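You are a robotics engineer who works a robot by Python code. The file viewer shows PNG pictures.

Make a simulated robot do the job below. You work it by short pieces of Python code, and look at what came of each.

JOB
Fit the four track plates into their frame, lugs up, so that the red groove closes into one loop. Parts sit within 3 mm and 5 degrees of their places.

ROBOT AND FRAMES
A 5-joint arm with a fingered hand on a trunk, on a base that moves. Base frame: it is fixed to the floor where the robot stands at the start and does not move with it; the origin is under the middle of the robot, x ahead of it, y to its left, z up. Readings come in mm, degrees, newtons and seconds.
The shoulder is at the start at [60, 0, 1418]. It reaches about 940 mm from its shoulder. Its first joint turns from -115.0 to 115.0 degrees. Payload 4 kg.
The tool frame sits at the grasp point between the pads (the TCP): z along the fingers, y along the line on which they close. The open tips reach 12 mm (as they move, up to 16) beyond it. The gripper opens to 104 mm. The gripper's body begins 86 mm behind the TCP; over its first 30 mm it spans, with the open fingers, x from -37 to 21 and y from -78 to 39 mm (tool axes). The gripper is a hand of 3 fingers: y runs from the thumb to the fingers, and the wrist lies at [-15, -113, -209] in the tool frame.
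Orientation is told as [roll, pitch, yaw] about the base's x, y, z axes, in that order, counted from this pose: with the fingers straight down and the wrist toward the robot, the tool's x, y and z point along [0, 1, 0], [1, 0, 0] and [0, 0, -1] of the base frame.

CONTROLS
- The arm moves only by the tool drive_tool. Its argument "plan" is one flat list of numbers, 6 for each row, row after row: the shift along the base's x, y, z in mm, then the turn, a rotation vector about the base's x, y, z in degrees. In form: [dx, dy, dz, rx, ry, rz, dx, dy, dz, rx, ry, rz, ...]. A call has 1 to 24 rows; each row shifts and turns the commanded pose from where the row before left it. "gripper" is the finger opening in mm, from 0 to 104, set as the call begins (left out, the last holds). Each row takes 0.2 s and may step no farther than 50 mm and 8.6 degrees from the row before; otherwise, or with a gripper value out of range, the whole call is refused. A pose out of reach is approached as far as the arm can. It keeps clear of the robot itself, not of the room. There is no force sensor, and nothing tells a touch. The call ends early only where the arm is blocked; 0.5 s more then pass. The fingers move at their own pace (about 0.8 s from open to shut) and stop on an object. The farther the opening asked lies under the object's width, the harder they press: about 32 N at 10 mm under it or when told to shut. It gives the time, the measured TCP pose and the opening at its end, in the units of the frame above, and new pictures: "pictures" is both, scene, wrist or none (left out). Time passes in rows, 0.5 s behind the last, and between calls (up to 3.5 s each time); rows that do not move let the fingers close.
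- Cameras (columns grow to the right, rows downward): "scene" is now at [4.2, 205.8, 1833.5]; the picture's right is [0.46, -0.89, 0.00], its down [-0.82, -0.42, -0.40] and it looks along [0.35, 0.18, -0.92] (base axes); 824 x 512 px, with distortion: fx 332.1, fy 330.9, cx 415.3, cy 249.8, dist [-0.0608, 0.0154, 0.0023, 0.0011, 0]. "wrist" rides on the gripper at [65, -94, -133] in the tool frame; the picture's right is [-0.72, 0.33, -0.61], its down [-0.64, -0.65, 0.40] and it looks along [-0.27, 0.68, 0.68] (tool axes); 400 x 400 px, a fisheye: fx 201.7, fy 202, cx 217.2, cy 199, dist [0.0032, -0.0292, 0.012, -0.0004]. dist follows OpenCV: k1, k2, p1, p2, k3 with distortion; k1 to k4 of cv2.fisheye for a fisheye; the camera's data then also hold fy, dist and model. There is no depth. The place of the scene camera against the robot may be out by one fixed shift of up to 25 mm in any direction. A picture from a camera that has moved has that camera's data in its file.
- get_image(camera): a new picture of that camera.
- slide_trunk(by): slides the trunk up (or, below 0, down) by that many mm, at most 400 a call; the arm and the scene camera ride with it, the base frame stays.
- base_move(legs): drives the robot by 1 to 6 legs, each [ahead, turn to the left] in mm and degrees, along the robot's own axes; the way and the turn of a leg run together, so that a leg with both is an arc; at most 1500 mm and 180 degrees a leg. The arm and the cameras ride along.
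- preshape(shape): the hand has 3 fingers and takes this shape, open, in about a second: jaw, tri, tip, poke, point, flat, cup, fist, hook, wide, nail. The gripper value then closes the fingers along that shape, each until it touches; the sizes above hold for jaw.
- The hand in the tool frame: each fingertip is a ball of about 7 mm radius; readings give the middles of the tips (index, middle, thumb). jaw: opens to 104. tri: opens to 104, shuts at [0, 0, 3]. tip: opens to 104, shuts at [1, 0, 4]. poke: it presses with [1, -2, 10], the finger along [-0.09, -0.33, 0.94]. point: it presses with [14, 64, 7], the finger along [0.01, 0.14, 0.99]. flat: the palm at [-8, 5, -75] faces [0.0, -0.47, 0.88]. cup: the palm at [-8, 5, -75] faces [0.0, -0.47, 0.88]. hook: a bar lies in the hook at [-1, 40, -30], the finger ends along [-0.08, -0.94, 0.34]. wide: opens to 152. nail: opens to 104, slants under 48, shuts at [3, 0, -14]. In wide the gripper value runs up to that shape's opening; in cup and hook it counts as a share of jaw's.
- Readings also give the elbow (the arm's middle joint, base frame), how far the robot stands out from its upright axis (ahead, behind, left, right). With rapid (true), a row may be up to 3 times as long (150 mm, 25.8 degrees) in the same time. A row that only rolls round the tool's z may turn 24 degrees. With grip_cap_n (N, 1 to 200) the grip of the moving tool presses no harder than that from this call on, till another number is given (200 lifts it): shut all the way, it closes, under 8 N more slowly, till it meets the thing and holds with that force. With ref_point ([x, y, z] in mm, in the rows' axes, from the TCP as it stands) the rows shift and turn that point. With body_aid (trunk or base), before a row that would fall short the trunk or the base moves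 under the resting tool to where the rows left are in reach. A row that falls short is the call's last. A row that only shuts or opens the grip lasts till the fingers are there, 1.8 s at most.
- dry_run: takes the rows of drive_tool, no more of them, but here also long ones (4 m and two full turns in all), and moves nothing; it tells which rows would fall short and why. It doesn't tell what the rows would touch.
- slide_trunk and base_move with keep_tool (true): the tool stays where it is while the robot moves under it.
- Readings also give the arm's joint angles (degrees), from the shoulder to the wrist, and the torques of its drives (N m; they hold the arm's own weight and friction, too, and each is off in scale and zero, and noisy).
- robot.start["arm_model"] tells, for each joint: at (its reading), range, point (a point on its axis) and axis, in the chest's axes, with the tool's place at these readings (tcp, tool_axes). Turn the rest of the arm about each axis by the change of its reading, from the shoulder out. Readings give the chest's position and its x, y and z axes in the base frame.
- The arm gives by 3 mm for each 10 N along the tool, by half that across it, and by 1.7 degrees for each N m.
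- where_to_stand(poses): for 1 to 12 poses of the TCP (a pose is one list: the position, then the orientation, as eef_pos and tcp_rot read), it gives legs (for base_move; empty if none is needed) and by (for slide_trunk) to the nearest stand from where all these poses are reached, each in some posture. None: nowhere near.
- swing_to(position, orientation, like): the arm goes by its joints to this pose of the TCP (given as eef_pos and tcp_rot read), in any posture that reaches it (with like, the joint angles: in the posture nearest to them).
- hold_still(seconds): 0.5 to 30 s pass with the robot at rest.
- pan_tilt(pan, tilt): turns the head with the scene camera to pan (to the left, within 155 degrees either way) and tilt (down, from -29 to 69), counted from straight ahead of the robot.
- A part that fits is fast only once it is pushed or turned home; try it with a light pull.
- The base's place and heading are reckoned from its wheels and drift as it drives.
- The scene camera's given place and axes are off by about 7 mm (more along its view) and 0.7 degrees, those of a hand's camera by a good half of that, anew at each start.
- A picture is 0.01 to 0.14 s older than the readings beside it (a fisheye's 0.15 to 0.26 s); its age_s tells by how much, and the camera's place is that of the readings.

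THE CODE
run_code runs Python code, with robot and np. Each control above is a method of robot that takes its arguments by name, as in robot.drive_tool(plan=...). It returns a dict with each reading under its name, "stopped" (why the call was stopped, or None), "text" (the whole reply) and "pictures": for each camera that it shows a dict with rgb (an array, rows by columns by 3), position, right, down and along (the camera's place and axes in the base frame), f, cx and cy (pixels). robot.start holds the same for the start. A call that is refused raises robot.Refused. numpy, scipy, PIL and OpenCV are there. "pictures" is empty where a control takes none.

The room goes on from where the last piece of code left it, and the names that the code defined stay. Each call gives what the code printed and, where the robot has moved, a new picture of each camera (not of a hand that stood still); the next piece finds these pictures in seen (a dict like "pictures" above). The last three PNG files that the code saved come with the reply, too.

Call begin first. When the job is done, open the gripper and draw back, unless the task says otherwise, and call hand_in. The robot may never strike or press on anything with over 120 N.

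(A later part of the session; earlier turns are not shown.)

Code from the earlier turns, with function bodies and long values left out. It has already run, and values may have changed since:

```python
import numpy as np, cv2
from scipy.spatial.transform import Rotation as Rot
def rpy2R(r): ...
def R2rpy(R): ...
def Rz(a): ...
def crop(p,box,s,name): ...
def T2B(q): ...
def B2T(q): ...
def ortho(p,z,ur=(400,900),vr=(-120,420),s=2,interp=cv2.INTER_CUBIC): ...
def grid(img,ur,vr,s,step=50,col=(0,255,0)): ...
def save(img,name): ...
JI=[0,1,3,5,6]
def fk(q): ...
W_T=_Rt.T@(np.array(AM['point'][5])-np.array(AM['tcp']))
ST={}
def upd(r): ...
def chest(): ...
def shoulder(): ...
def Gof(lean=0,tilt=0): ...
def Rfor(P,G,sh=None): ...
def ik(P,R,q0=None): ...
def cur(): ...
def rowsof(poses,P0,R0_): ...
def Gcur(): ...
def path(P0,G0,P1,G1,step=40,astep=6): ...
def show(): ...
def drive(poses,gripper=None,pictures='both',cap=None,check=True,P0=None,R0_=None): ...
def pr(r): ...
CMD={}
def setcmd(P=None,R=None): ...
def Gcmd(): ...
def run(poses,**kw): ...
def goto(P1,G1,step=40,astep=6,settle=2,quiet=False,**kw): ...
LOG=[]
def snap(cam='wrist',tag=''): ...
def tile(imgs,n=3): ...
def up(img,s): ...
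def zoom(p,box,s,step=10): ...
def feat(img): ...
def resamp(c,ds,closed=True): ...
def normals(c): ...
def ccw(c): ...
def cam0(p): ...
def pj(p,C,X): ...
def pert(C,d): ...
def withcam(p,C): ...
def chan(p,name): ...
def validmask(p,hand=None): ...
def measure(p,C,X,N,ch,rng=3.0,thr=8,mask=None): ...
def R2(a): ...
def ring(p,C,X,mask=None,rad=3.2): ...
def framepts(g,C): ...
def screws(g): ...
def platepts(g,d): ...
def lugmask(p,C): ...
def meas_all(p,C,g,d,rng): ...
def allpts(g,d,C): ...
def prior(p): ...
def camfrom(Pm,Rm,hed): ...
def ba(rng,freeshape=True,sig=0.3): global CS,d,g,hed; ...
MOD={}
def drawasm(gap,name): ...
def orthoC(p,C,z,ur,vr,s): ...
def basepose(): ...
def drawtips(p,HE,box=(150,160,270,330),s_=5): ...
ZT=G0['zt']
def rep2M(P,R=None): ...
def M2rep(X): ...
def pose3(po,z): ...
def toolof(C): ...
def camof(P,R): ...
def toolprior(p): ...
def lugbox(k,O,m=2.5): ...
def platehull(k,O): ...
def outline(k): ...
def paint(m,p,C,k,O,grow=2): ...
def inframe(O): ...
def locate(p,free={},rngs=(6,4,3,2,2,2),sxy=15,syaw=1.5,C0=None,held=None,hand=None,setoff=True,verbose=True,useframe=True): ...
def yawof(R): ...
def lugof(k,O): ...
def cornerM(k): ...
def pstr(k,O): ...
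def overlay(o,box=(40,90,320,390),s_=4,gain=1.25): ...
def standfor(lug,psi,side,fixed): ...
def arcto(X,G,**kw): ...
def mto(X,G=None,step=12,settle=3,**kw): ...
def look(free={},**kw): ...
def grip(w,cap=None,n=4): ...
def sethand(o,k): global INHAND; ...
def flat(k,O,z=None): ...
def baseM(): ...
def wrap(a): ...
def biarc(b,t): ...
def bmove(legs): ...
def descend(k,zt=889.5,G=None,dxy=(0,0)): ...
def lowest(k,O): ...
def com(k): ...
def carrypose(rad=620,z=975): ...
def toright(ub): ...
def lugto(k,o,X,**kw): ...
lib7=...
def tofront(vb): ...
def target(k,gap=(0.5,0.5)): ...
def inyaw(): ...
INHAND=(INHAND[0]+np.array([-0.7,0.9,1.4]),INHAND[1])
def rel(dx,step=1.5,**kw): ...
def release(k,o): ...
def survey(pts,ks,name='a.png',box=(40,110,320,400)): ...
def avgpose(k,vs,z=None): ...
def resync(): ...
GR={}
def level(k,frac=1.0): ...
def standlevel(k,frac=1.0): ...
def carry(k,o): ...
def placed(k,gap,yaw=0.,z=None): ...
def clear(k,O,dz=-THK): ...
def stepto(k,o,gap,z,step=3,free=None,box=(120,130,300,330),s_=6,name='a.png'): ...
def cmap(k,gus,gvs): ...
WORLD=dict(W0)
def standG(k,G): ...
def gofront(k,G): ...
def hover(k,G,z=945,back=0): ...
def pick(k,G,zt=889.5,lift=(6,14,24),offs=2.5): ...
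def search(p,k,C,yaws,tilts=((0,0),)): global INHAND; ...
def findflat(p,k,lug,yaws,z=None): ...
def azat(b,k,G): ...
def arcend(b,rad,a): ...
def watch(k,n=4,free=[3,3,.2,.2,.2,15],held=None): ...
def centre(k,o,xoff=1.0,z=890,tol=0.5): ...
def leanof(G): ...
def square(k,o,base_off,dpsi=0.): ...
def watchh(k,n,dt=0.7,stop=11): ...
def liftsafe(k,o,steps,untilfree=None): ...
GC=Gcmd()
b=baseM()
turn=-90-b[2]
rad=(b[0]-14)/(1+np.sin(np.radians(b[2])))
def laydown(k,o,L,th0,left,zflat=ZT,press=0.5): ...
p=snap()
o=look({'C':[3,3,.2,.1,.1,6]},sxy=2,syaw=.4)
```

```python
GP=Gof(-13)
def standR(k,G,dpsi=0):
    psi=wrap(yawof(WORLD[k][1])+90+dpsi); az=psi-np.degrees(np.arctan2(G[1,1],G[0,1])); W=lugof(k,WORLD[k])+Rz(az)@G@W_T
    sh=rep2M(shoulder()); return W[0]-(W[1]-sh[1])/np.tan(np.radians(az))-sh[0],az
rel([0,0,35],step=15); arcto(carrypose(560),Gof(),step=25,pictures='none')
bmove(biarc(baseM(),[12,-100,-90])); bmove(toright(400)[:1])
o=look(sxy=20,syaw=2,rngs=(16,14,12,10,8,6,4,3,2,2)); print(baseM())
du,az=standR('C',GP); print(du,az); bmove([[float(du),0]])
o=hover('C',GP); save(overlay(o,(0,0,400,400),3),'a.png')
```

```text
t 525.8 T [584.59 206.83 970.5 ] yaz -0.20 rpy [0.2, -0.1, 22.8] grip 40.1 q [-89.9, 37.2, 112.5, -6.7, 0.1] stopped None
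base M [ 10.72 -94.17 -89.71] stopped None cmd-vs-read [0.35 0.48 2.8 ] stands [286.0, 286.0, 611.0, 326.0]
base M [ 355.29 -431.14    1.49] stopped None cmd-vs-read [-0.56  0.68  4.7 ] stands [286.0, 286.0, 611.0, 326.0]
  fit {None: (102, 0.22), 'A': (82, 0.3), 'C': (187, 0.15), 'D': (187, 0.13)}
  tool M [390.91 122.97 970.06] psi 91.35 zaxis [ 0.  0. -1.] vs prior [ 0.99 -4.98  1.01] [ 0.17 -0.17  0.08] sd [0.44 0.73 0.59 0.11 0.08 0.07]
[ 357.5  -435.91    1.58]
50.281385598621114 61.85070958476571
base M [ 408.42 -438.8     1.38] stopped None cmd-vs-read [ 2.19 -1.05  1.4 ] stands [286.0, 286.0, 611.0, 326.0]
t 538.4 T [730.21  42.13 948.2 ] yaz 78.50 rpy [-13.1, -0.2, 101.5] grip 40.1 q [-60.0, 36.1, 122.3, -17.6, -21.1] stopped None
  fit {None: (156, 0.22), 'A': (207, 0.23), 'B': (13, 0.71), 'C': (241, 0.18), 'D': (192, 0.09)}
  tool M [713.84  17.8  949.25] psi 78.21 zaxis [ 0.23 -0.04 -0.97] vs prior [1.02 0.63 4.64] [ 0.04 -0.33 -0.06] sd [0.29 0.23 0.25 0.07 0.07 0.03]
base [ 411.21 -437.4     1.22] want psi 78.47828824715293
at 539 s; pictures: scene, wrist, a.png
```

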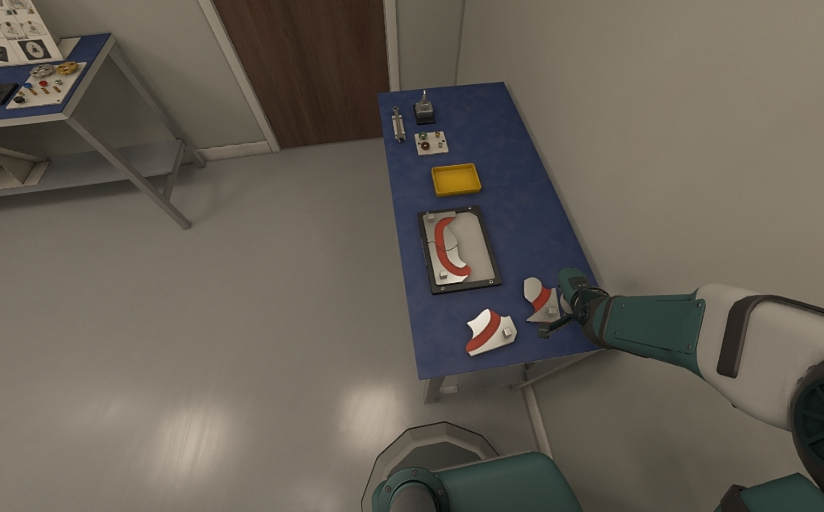

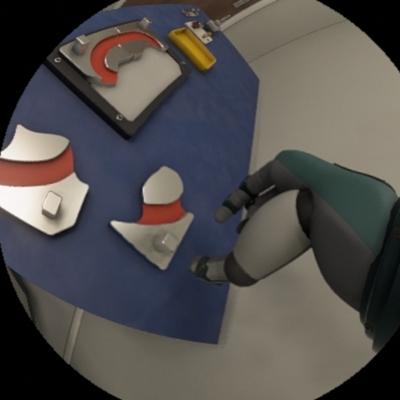

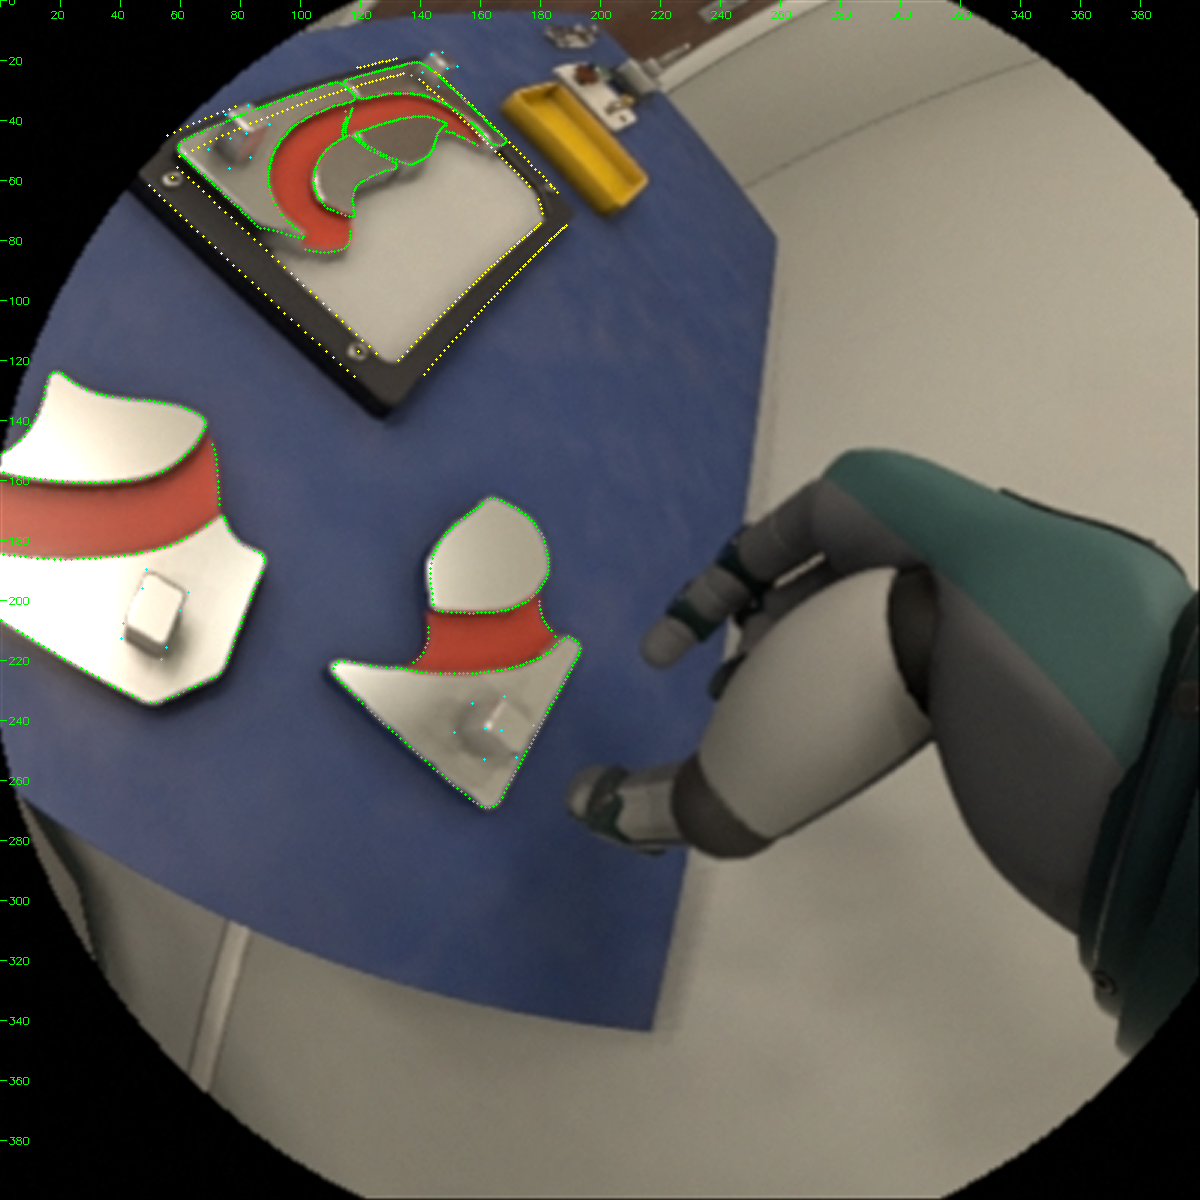

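```python
o=look({'C':[1,1,.2,.1,.1,1]},sxy=2,syaw=.4); WORLD['C']=flat('C',o['O']['C'])
o=descend('C',889.3,G=GP,dxy=-WORLD['C'][1][:2,0]*1.0)
grip(22); grip(0,cap=14,n=6)
o=watch('C',4); sethand(o,'C'); GR['C']=(INHAND,o)
o=liftsafe('C',o,[[0,0,6]]*5,883)
save(overlay(o,(100,130,280,310),5),'a.png')
```

```text
fit {None: (164, 0.2), 'A': (205, 0.24), 'B': (16, 0.79), 'C': (241, 0.14), 'D': (192, 0.09)}
  tool M [713.94  18.01 948.96] psi 78.24 zaxis [ 0.23 -0.04 -0.97] vs prior [-2.49 -0.06  0.31] [ 0.01 -0.24  0.13] sd [0.33 0.25 0.32 0.08 0.09 0.04]
   C lug [709.66  17.29 874.87] yaw -11.18 slope(u,v) [-0.   -0.01] gap(u,v) [-120.94 -132.22] sd [0.21 0.19 0.19 0.09 0.1  0.14]
   z 912.0 err [-2.55 -0.52 -0.73] psi 78.86
   z 900.0 err [-0.26 -0.26 -0.61] psi 78.78
   z 889.3 err [-1.2  -0.11  0.24] psi 78.81
   fix err [-0.23 -0.    1.07]
   fix err [-0.11  1.28  0.9 ]
   fix err [-0.29  0.44  0.72]
grip 19.6 [[0.5, 17.1, 4.7], [-8.0, -4.9, -47.2], [-0.3, -19.2, 3.0]]
grip 9.5 [[0.5, 9.6, 4.0], [-7.4, -3.1, -58.0], [0.0, -13.3, 2.8]]
   553.1 9.5 [0.5, 9.6, 4.0] [0.0, -13.3, 2.8] lug [709.55  17.49 874.88] yaw -11.04 slope(u,v) [0.03 0.02] gap(u,v) [-120
   553.6 9.5 [0.5, 9.6, 4.0] [0.0, -13.3, 2.8] lug [709.54  17.5  874.89] yaw -11.04 slope(u,v) [0.03 0.03] gap(u,v) [-120
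   554.1 9.5 [0.5, 9.6, 4.0] [0.0, -13.3, 2.8] lug [709.53  17.5  874.88] yaw -11.06 slope(u,v) [0.02 0.02] gap(u,v) [-120
   554.7 9.5 [0.5, 9.6, 4.0] [0.0, -13.3, 2.8] lug [709.52  17.49 874.89] yaw -11.03 slope(u,v) [0.02 0.04] gap(u,v) [-120
  inhand lug [ 1.96 -0.08 14.04] rot [-89.98  -0.04  -0.01]
  inhand lug [ 1.63 -0.3  14.33] rot [-89.15   2.25  -2.03]
   9.0 [0.5, 9.6, 4.0] [-0.6, -11.9, 3.6] lug [710.93  17.58 880.07] yaw -10.21 slope(u,v) [ 1.55 -2.6 ] gap(u,v lowest 875.0
  inhand lug [ 0.8  -0.79 14.51] rot [-88.32   5.19  -4.85]
   8.7 [0.5, 9.6, 4.0] [0.3, -12.3, 2.7] lug [711.23  17.01 886.79] yaw -9.35 slope(u,v) [ 3.73 -6.02] gap(u,v) lowest 874.9
  inhand lug [ 0.6  -0.94 14.42] rot [-88.48   6.71  -6.43]
   9.8 [0.5, 9.6, 4.0] [0.3, -12.3, 2.7] lug [712.15  17.09 893.35] yaw -9.53 slope(u,v) [ 4.95 -7.81] gap(u,v) lowest 877.9
  inhand lug [ 0.54 -0.9  14.45] rot [-88.54   6.76  -6.47]
   9.8 [0.5, 9.6, 4.0] [0.3, -12.3, 2.7] lug [711.95  15.72 898.73] yaw -9.61 slope(u,v) [ 4.97 -7.87] gap(u,v) lowest 883.2
at 561 s; pictures: scene, wrist, a.png
```

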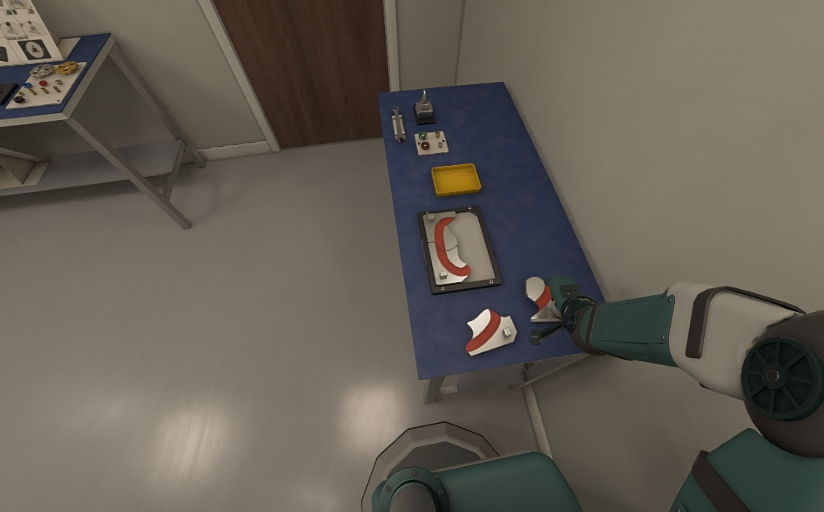

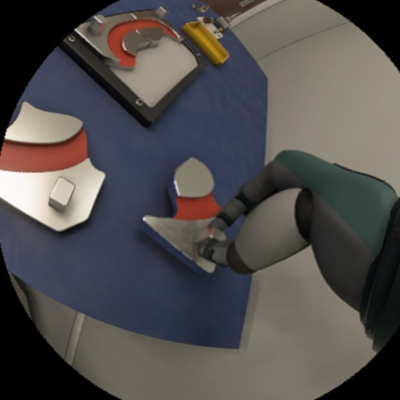

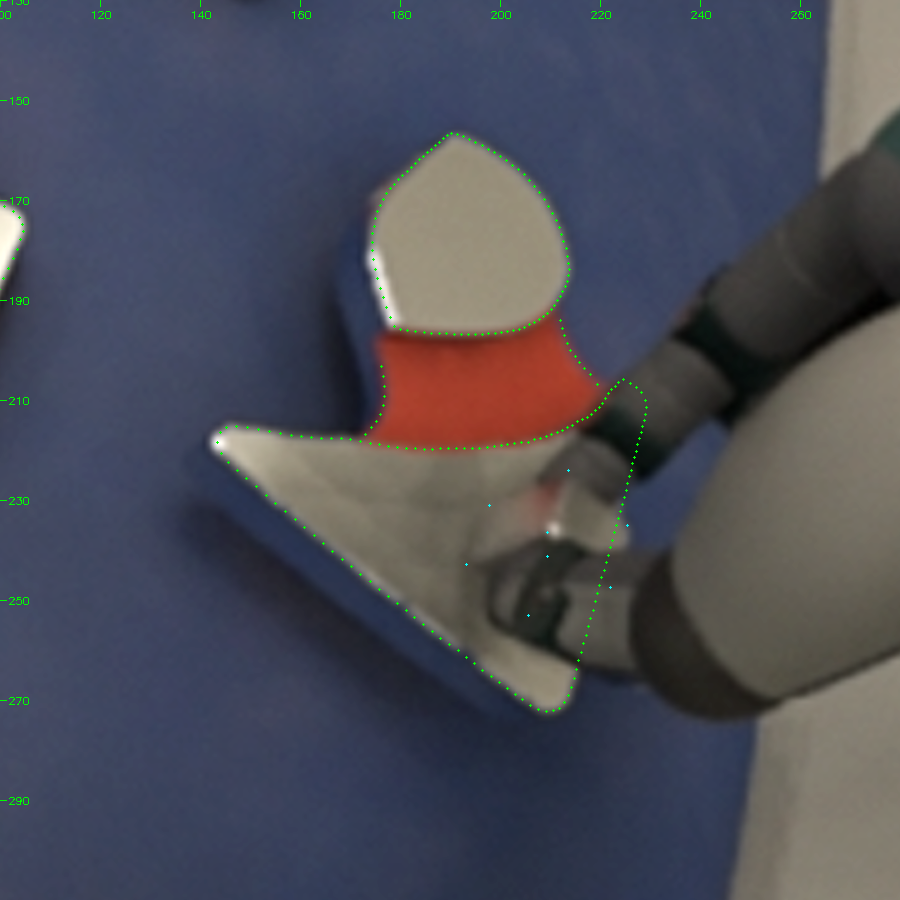

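```python
rel([0,0,35],step=5)
G,az,_=level('C'); du,_,_=standlevel('C'); print(du,az,leanof(G),baseM())
mto([600,130,950],G,step=10,astep=2)
HW=[.7,.7,.4,4,4,3]
o=look({'C':HW},held='C',sxy=3,syaw=.5,rngs=(8,6,4,3,2,2)); sethand(o,'C')
du,G,az=standlevel('C'); print(du,az,leanof(G),baseM()); assert baseM()[0]+du<535
mto([585-du*0.9,146,950],G,step=10,astep=2)
bmove([[float(du),0]])
mto([*target('C'),935],G,step=8,astep=2)
o=look({'C':HW},held='C',sxy=10,syaw=1,rngs=(8,6,4,3,2,2)); sethand(o,'C'); print(standlevel('C')[::2],ST['fingertips'])
save(overlay(o,(60,100,300,330),5),'a.png')
```

```text
23.5822948691511 80.6208050292225 -6.7152379003411236 [ 411.52 -439.73    1.65]
  fit {None: (106, 0.27), 'A': (274, 0.28), 'B': (235, 0.22), 'C': (158, 0.22), 'D': (150, 0.16)}
  tool M [598.66 130.81 949.83] psi 83.56 zaxis [ 0.13  0.1  -0.99] vs prior [-2.98  1.36  0.53] [ 0.02 -0.21 -0.45] sd [0.45 0.22 0.24 0.06 0.12 0.04]
   C lug [600.96 130.95 935.35] yaw -5.20 slope(u,v) [ 4.04 -1.42] gap(u,v) [-14.49 -16.87] sd [0.36 0.35 0.4  0.23 0.72 0.26]
  inhand lug [-0.54 -1.31 14.6 ] rot [-88.92   0.96  -4.18]
82.63854718189538 85.28851826087903 -2.5942019880777516 [ 404.5  -437.01    1.08]
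base M [ 486.69 -432.02    1.08] stopped None cmd-vs-read [-2.28 -1.95  4.02] stands [286.0, 286.0, 613.0, 326.0]
  fit {None: (99, 0.31), 'A': (260, 0.25), 'B': (199, 0.33), 'C': (131, 0.64), 'D': (121, 0.17)}
  tool M [584.7  145.07 933.77] psi 87.94 zaxis [ 0.05  0.13 -0.99] vs prior [ 0.74 -0.9   0.47] [-0.12 -0.15  0.08] sd [0.46 0.26 0.24 0.08 0.13 0.04]
   C lug [586.7  145.71 919.12] yaw -0.66 slope(u,v) [-0.26  6.04] gap(u,v) [-2.14 -0.38] sd [0.46 0.49 0.42 0.33 1.2  0.43]
  inhand lug [-1.29 -1.22 14.69] rot [-88.75  -6.04   0.48]
(np.float64(-7.909333790998858), np.float64(84.63085525159615)) [[0.5, 9.6, 4.0], [-8.1, -3.0, -59.8], [0.3, -12.3, 2.7]]
at 573 s; pictures: scene, wrist, a.png
```

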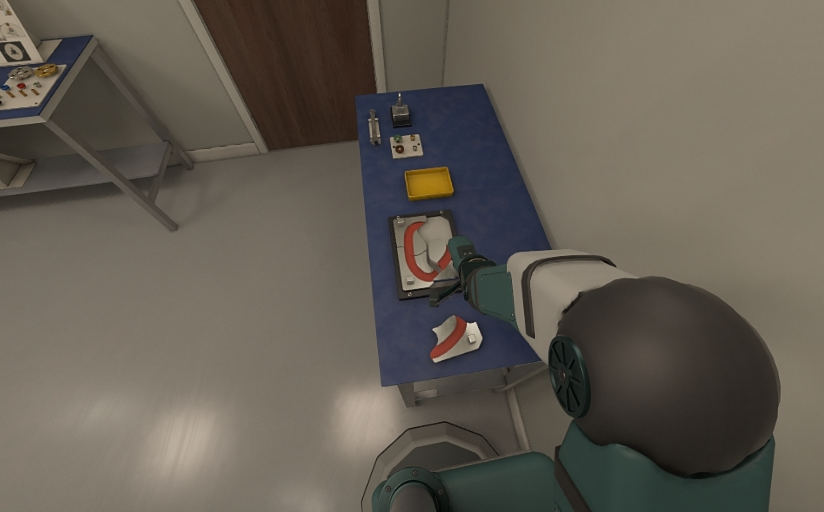

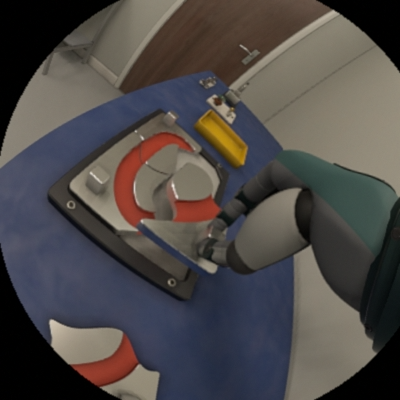

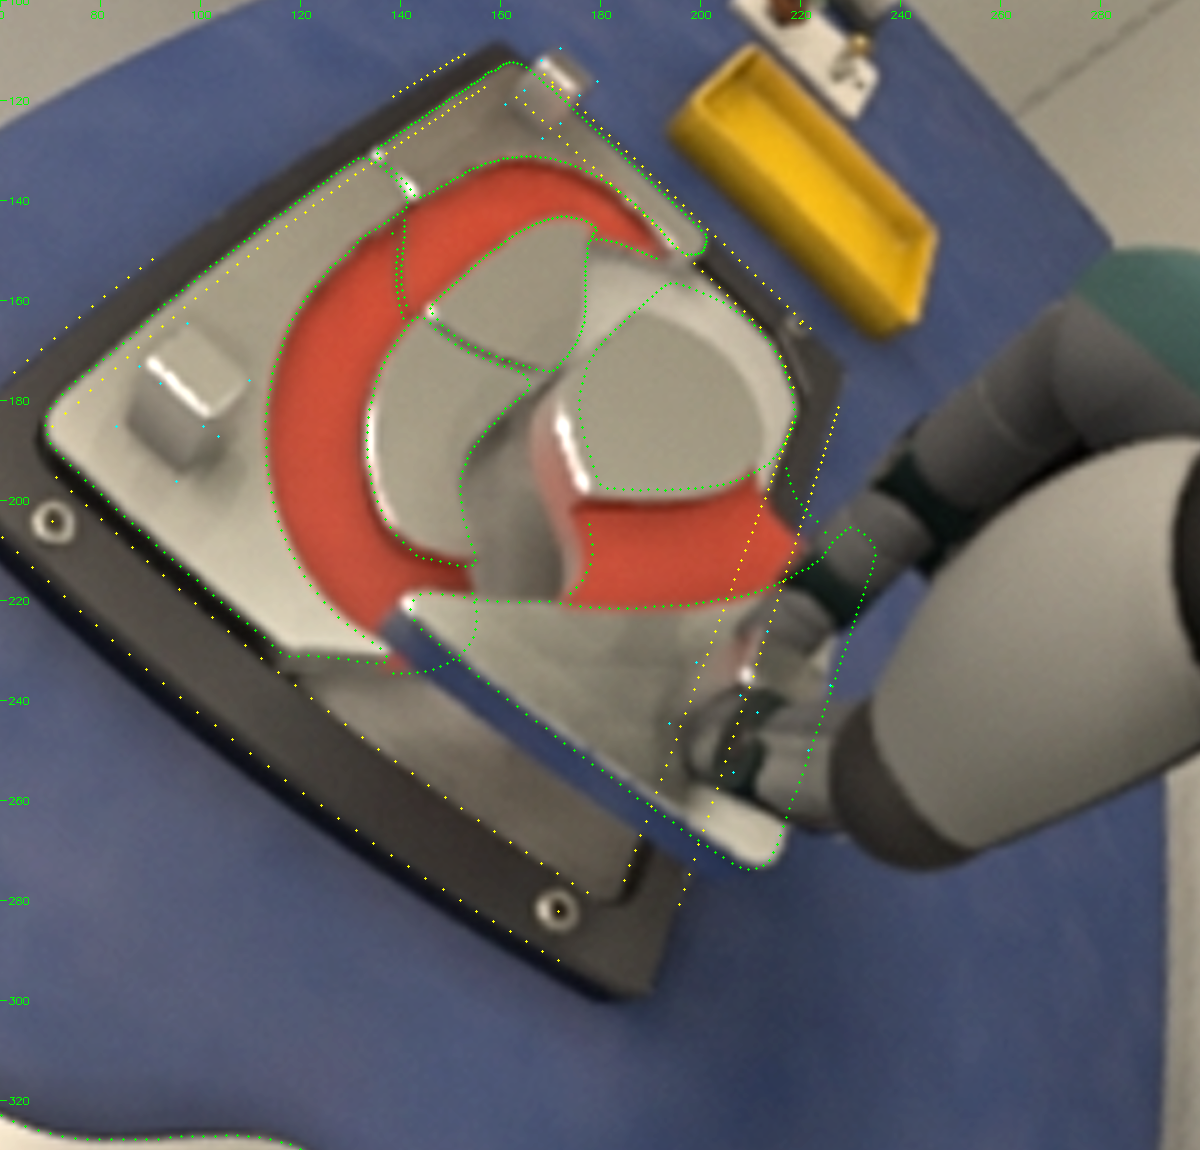

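```python
def inl(o,k,th=0.4):
    t_=[x for x in o['terms'] if x[0]==k][0]; O=o['O'][k]
    r=np.sum((pj(o['p'],o['C'],t_[1]@O[1].T+O[0])-t_[2])*t_[3],1); return np.exp(-0.5*(r/th)**2).sum()
def bestfit(p,k,ih0,C,starts,free=[.6,.6,.4,4,4,3]):
    global INHAND
    res=[]; l=np.r_[MOD[k]['lug'],10]; c=ih0[0]+ih0[1]@l
    for t in starts:
        dR=Rot.from_rotvec(np.radians(t)).as_matrix(); INHAND=(c+dR@(ih0[0]-c),dR@ih0[1])
        o=locate(p,{k:free},held=k,sxy=2,syaw=.4,C0=C,verbose=False,rngs=(3,2.5,2,2,2)); res.append((inl(o,k),o))
    res.sort(key=lambda x:-x[0]); print('   scores',[int(r[0]) for r in res]); o=res[0][1]
    o=locate(p,{k:free},held=k,sxy=2,syaw=.4,C0=o['C'],rngs=(2,2,2),verbose=False) if sethand(o,k) is None else o
    print('  ',pstr(k,o['O'][k]),'tool',o['tool'][0],'sd',o['sd'][6:]); return o
ST5=[(0,0,0),(2.5,0,0),(-2.5,0,0),(0,2.5,0),(0,-2.5,0),(0,0,2),(0,0,-2)]
ihg=GR['C'][0]; l=np.r_[MOD['C']['lug'],10]
Rg=Rot.from_rotvec(np.radians([-7.5,10,0])).as_matrix()
o=bestfit(LOG[-1],'C',(ihg[0]+ihg[1]@l-Rg@ihg[1]@l,Rg@ihg[1]),o['C'],ST5+[(15,0,0),(0,-20,0),(15,-20,0)])
print(standlevel('C')[::2]); save(overlay(o,(60,100,300,330),5),'a.png')
```

```text
scores [141, 50, 38, 38, 38, 37, 16, 7, 7, 6]
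  inhand lug [-0.47 -1.69 14.21] rot [-88.99   0.81  -1.9 ]
   lug [585.87 145.13 919.66] yaw -0.85 slope(u,v) [ 1.72 -0.91] gap(u,v) [-1.22 -1.15] tool [584.64 144.95 933.93] sd [0.32 0.33 0.38 0.27 0.65 0.23]
(np.float64(26.813699099330506), np.float64(87.64292028889106))
at 573 s; pictures: a.png
```

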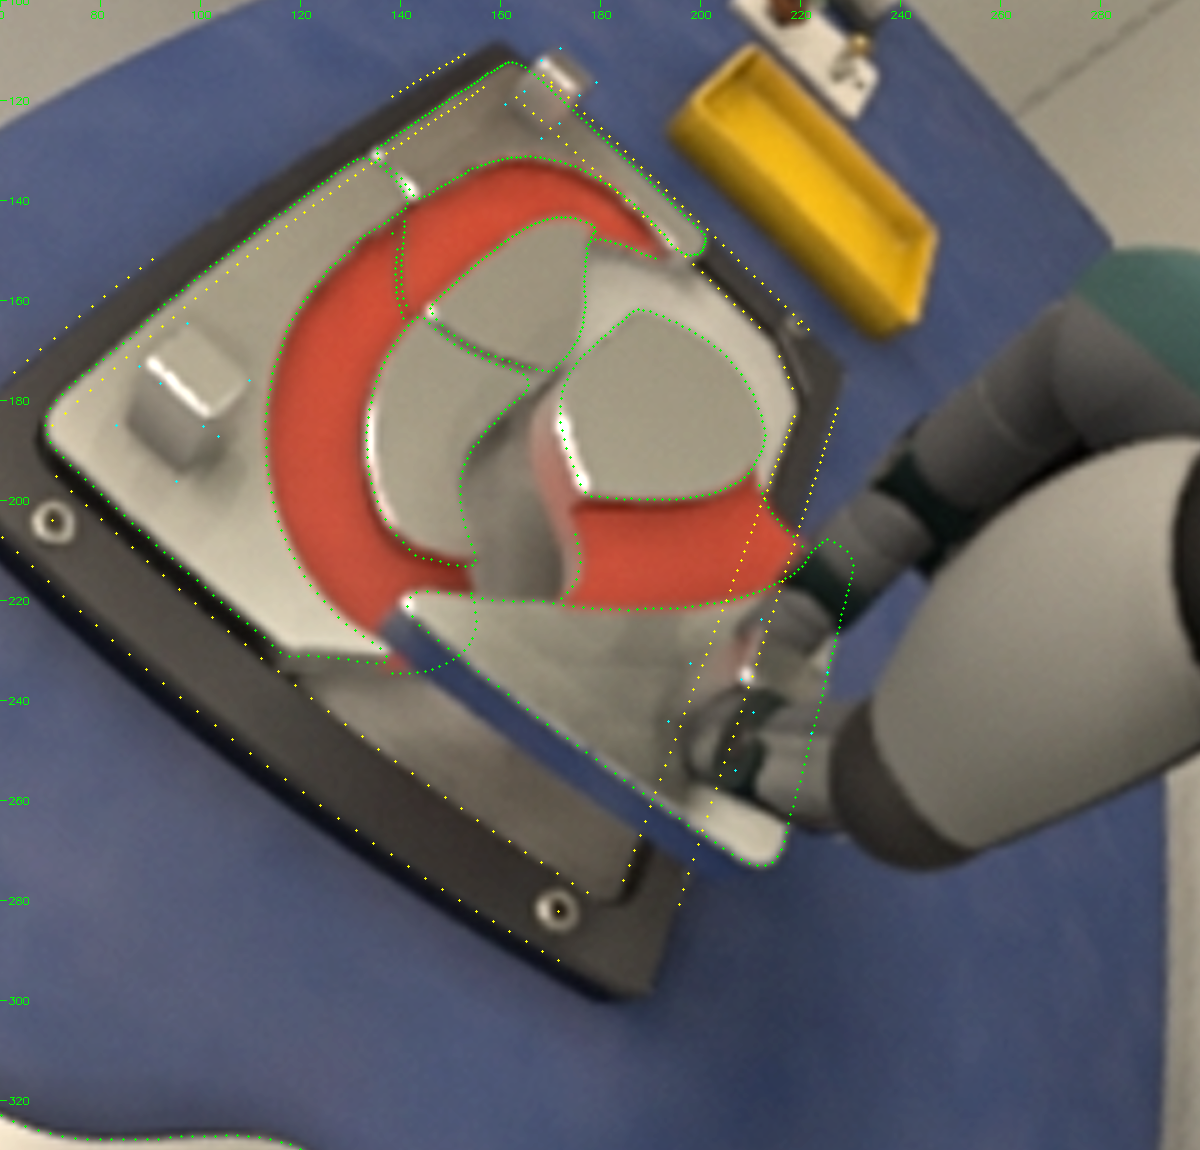

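```python
def stepto(k,o,gap,z,step=3,box=(100,130,270,300),s_=7,name='a.png',G=None,starts=ST5):
    lugto(k,o,[*target(k,np.array(gap,float)),z],step=step,G=G,astep=1.5)
    return relook(k,box,s_,name,starts)
def relook(k,box=(100,130,270,300),s_=7,name='a.png',starts=ST5):
    upd(robot.hold_still(seconds=0.5)); p=snap(); ih=INHAND
    o=locate(p,{k:[.6,.6,.4,4,4,3]},held=k,sxy=4,syaw=.6,rngs=(4,3,2,2),verbose=False)
    o=bestfit(p,k,ih,o['C'],starts); O=o['O'][k]; f=ST['fingertips']
    print('   lowest top %.1f'%lowest(k,O),'clear',clear(k,O),'grip',ST['grip_width'],f[0][0],f[2][0],'torq',[ST['joint torques'][i] for i in JI])
    save(overlay(o,box,s_),name); return o
GL=Gcmd(); bmove([[10,0]]); mto([*(target('C')-[1.5,0]),925],GL,step=5)
o=relook('C')
o=stepto('C',o,(-0.7,0),897)
```

```text
base M [ 495.19 -435.51    1.3 ] stopped None cmd-vs-read [-1.15  2.46  1.82] stands [286.0, 286.0, 609.0, 326.0]
   scores [9, 8, 8, 8, 7, 6, 6]
  inhand lug [-0.92 -2.   14.14] rot [-88.81   1.85  -3.56]
   lug [583.62 145.89 913.13] yaw 0.50 slope(u,v) [ 3.38 -2.02] gap(u,v) [0.56 0.14] tool [582.01 146.04 927.36] sd [0.55 0.55 0.44 3.39 2.55 1.06]
   lowest top 907.1 clear {'A': -0.16, 'B': 3.76, 'wu': -0.07, 'wv': -0.74} grip 5.0 5.5 -14.3 torq [-1.2, -19.56, -3.95, -0.79, 0.17]
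   scores [13, 13, 12, 11, 11, 11, 10]
  inhand lug [-1.22 -2.25 14.12] rot [-87.44   3.17  -6.08]
   lug [583.56 144.81 896.84] yaw 1.89 slope(u,v) [ 6.01 -3.91] gap(u,v) [ 0.28 -0.36] tool [581.75 145.26 911.07] sd [0.57 0.59 0.44 1.98 1.42 0.48]
   lowest top 885.7 clear {'A': -1.84, 'B': 5.19, 'wu': -0.65, 'wv': -3.4} grip 3.5 2.2 -14.4 torq [0.04, -19.83, -4.38, -1.03, 0.15]
at 579 s; pictures: scene, wrist, a.png
```

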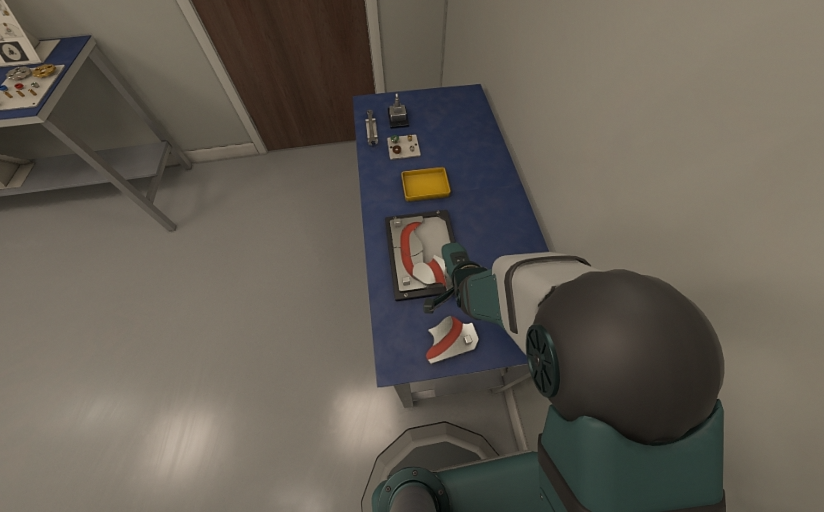

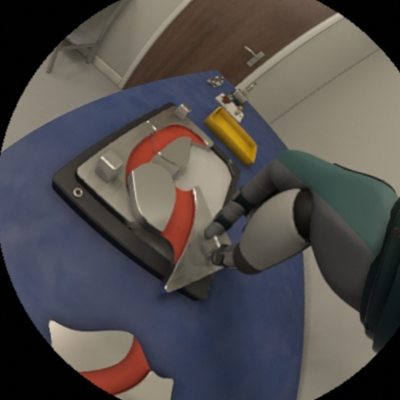

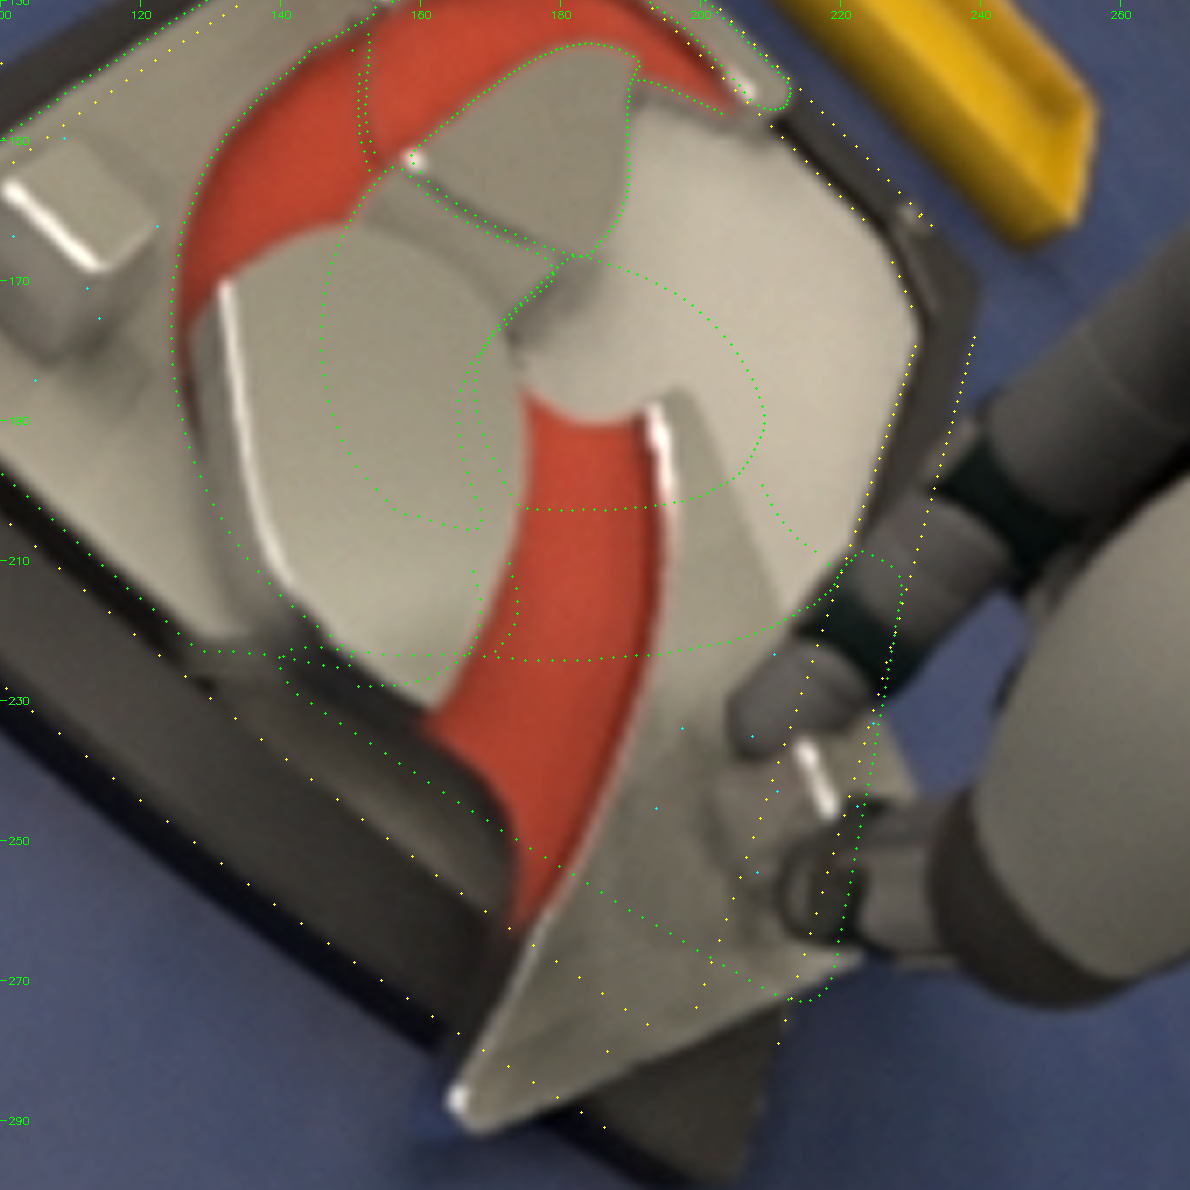

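```python
poses=path(CMD['P'],Gcmd(),CMD['P']+[0,0,-8],Gcmd(),4); run(poses+poses[-1:]*2,cap=8,pictures='none'); print(ST['fingertips'],ST['grip_width'])
p1=snap(); grip(40,n=3); p2=snap()
rel([0,0,35],step=8); robot.hold_still(seconds=0.5); p3=snap()
save(tile([zoom(p,(80,120,280,320),3) for p in (LOG[-5],p1,p2,p3)],2),'a.png')
```

```text
[[3.5, 4.4, 1.7], [-8.1, -3.0, -59.8], [-14.4, -10.9, 0.7]] 4.3
grip 41.5 [[0.9, 26.6, 4.2], [-9.3, -4.3, -46.8], [2.0, -30.5, 3.2]]
at 584 s; pictures: scene, wrist, a.png
```

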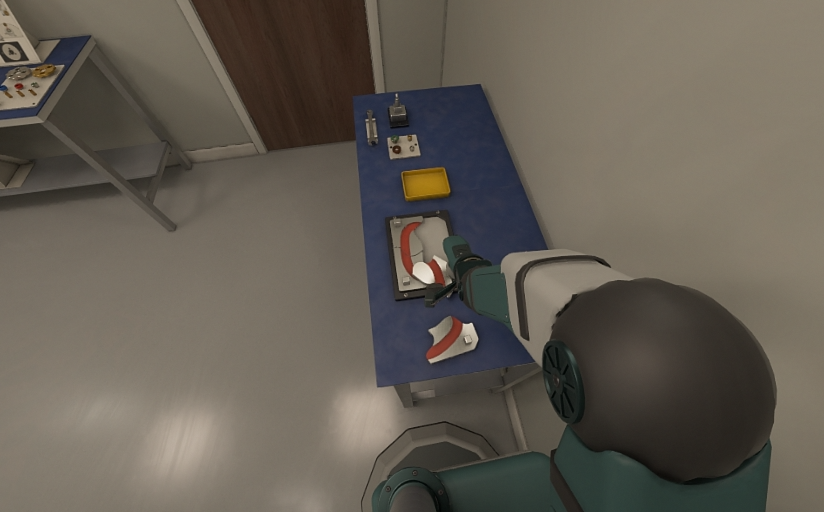

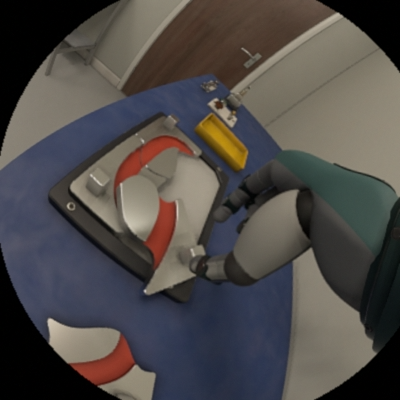

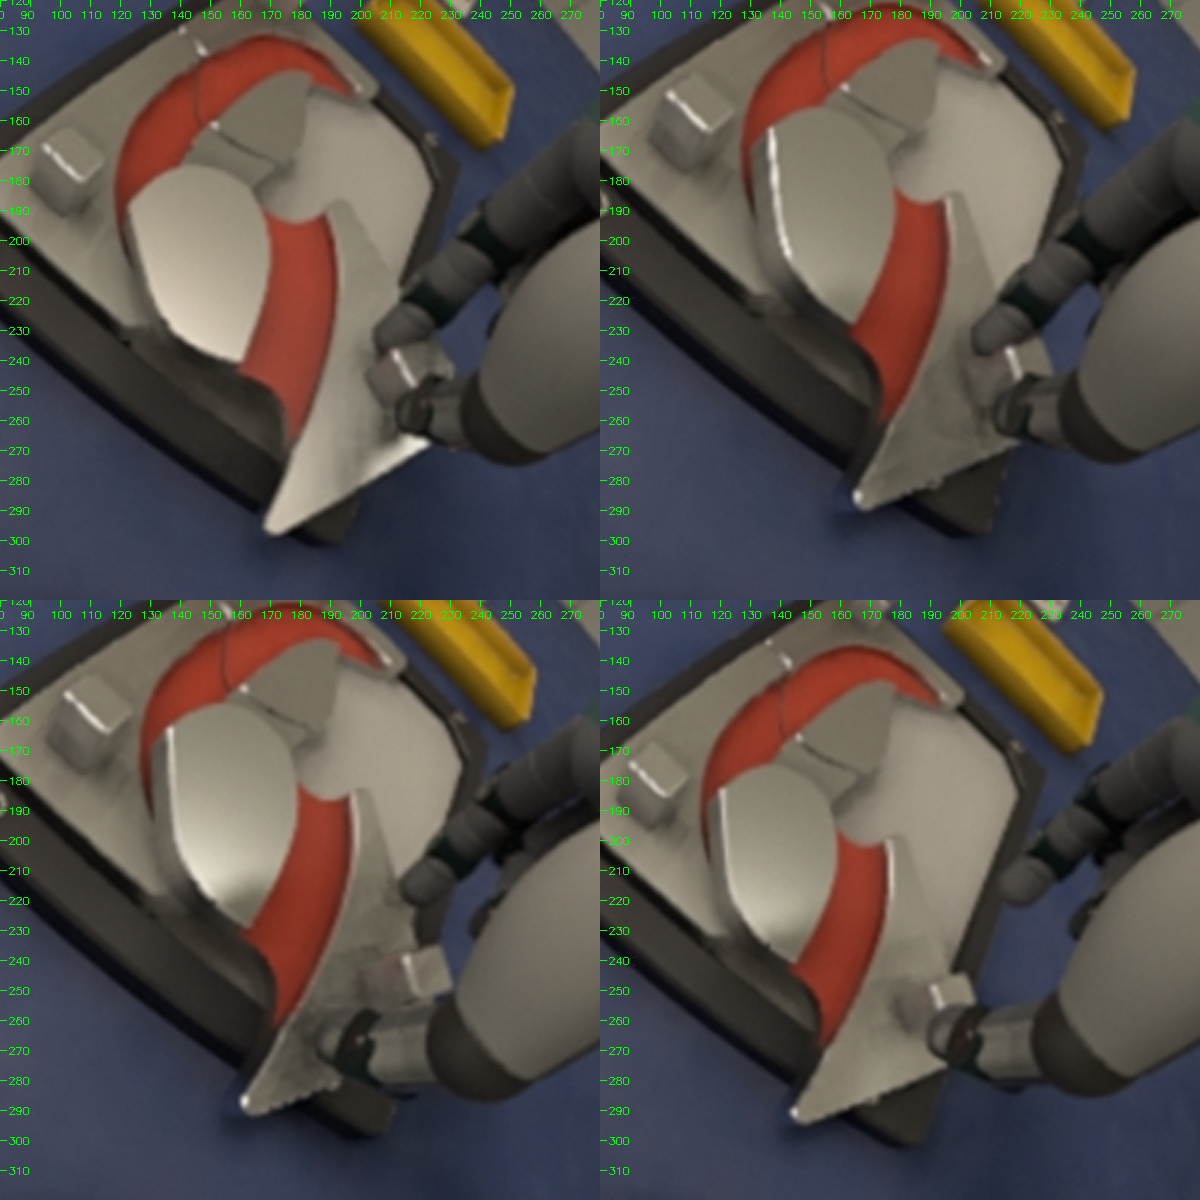

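```python
def findany(p,k,lug,z,yaws,tilts=((0,0),),sig=[6,6,3,6,6,10]):
    res=[]
    for y in yaws:
      for t in tilts:
        R=Rot.from_rotvec(np.radians([t[0],t[1],0])).as_matrix()@Rz(y); WORLD[k]=(np.r_[lug,z]-R@np.r_[MOD[k]['lug'],0],R)
        o=locate(p,{k:sig},sxy=2,syaw=.4,setoff=False,verbose=False,rngs=(8,6,4,3,2,2)); res.append((inl(o,k),o))
    res.sort(key=lambda x:-x[0]); o=res[0][1]; WORLD[k]=o['O'][k]; print([int(r[0]) for r in res],pstr(k,WORLD[k])); return o
# let a loose plate hide what lies under it
lib7=lib7.replace("        if held: paint(mh,p,C,held,O[held],2)\n","        top=held or TOP[0]\n        if top: paint(mh,p,C,top,O[top],2)\n").replace("mk=(m if k==held else mh)>0","mk=(m if k==top else mh)>0")
TOP=['C']; exec(lib7[lib7.index('def toolof'):])
o=findany(p3,'C',[588,143],889,(40,48,56),((0,0),(0,3)))
o=locate(p3,{'C':[2,2,2,3,3,3]},sxy=2,syaw=.4); WORLD['C']=o['O']['C']
save(overlay(o,(40,100,260,320),5),'a.png')
```

```text
[145, 145, 145, 145, 145, 145] lug [589.43 145.6  890.09] yaw 49.60 slope(u,v) [-5.01  1.2 ] gap(u,v) [-14.32  24.53]
  fit {None: (122, 0.21), 'A': (176, 0.26), 'B': (198, 0.22), 'C': (173, 0.16), 'D': (118, 0.12)}
  tool M [583.78 146.55 937.53] psi 89.05 zaxis [ 0.05  0.13 -0.99] vs prior [ 1.54  1.71 -0.27] [ 0.   -0.24 -0.02] sd [0.43 0.24 0.26 0.07 0.12 0.03]
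   C lug [589.43 145.61 890.09] yaw 49.62 slope(u,v) [-4.98  1.23] gap(u,v) [-14.32  24.55] sd [0.2  0.31 0.61 0.59 0.51 0.27]
at 584 s; pictures: a.png
```

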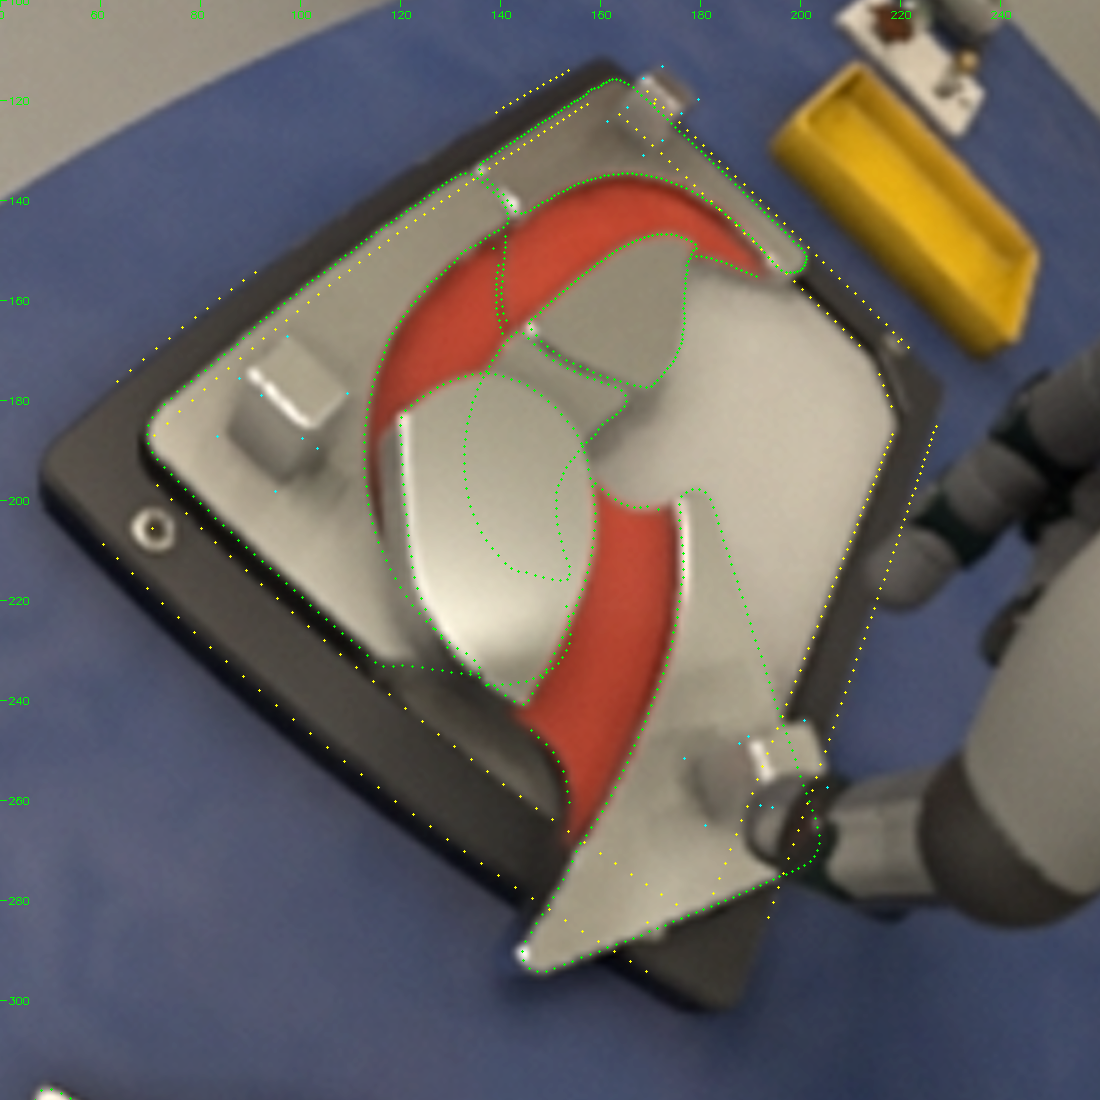

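```python
rel([0,0,35],step=15); arcto(carrypose(560),Gof(),step=25,pictures='none')
def psiat(b,X,lean):
    sh=b[:2]+60*np.array([np.cos(np.radians(b[2])),np.sin(np.radians(b[2]))]); R=Rfor(np.array(X),Gof(lean),np.r_[sh,0]); return np.degrees(np.arctan2(R[1,1],R[0,1]))
for b in([14,-60,-70],[14,-20,-70],[14,20,-70]): print(b,[round(psiat(np.array(b,float),[587,146,890],l),1) for l in(-25,-20,-15,0,10,15,20)])
legs=tofront(-100); bmove(legs[:1]); bmove(legs[1:2]); b=baseM()
bmove([[float((-25-b[1])/np.sin(np.radians(b[2]))),0]]); bmove([[0,float(-70-baseM()[2])]])
arcto(M2rep([589,146,960]),Gof(),step=25,pictures='none')
o=look(sxy=20,syaw=2,rngs=(16,14,12,10,8,6,4,3,2,2)); print(baseM(),[round(psiat(baseM(),[587,146,890],l),1) for l in(-25,-20,-15,0,10,15,20)])
save(overlay(o,(0,0,400,400),3),'a.png')
```

```text
t 586.8 T [544.63 150.57 974.7 ] yaz 91.50 rpy [0.1, 0.2, 114.5] grip 40.0 q [-90.1, 36.6, 112.6, -6.1, 0.4] stopped None
[14, -60, -70] [np.float64(55.6), np.float64(50.3), np.float64(44.4), np.float64(24.0), np.float64(10.1), np.float64(3.8), np.float64(-1.9)]
[14, -20, -70] [np.float64(52.1), np.float64(46.8), np.float64(40.9), np.float64(20.5), np.float64(6.6), np.float64(0.3), np.float64(-5.5)]
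[14, 20, -70] [np.float64(48.5), np.float64(43.2), np.float64(37.3), np.float64(16.8), np.float64(2.9), np.float64(-3.5), np.float64(-9.2)]
base M [ 354.34 -435.08    1.28] stopped None cmd-vs-read [-0.64  2.71  0.9 ] stands [286.0, 286.0, 610.0, 326.0]
base M [ 12.25 -96.73 -89.92] stopped None cmd-vs-read [-1.32 -1.36  0.3 ] stands [286.0, 286.0, 610.0, 326.0]
base M [ 16.26 -23.88 -89.62] stopped None cmd-vs-read [-0.04 -1.45  1.3 ] stands [286.0, 286.0, 610.0, 326.0]
base M [ 19.62 -26.43 -70.12] stopped None cmd-vs-read [-0.53 -1.56  0.5 ] stands [286.0, 286.0, 610.0, 326.0]
t 597.2 T [602.96 170.78 961.  ] yaz 21.30 rpy [0.3, 0.3, 44.3] grip 40.0 q [-91.4, 42.2, 104.1, -3.1, 0.6] stopped None
  fit {None: (172, 0.17), 'A': (193, 0.18), 'B': (265, 0.16), 'C': (204, 0.33), 'D': (274, 0.19)}
  tool M [582.91 145.98 961.61] psi 20.52 zaxis [-0.  0. -1.] vs prior [-5.23  0.59  1.83] [ 0.12  0.05 -0.45] sd [0.37 0.22 0.15 0.04 0.1  0.03]
[ 11.57 -20.1  -70.77] [np.float64(52.1), np.float64(46.8), np.float64(40.9), np.float64(20.4), np.float64(6.5), np.float64(0.2), np.float64(-5.5)]
at 598 s; pictures: scene, wrist, a.png
```

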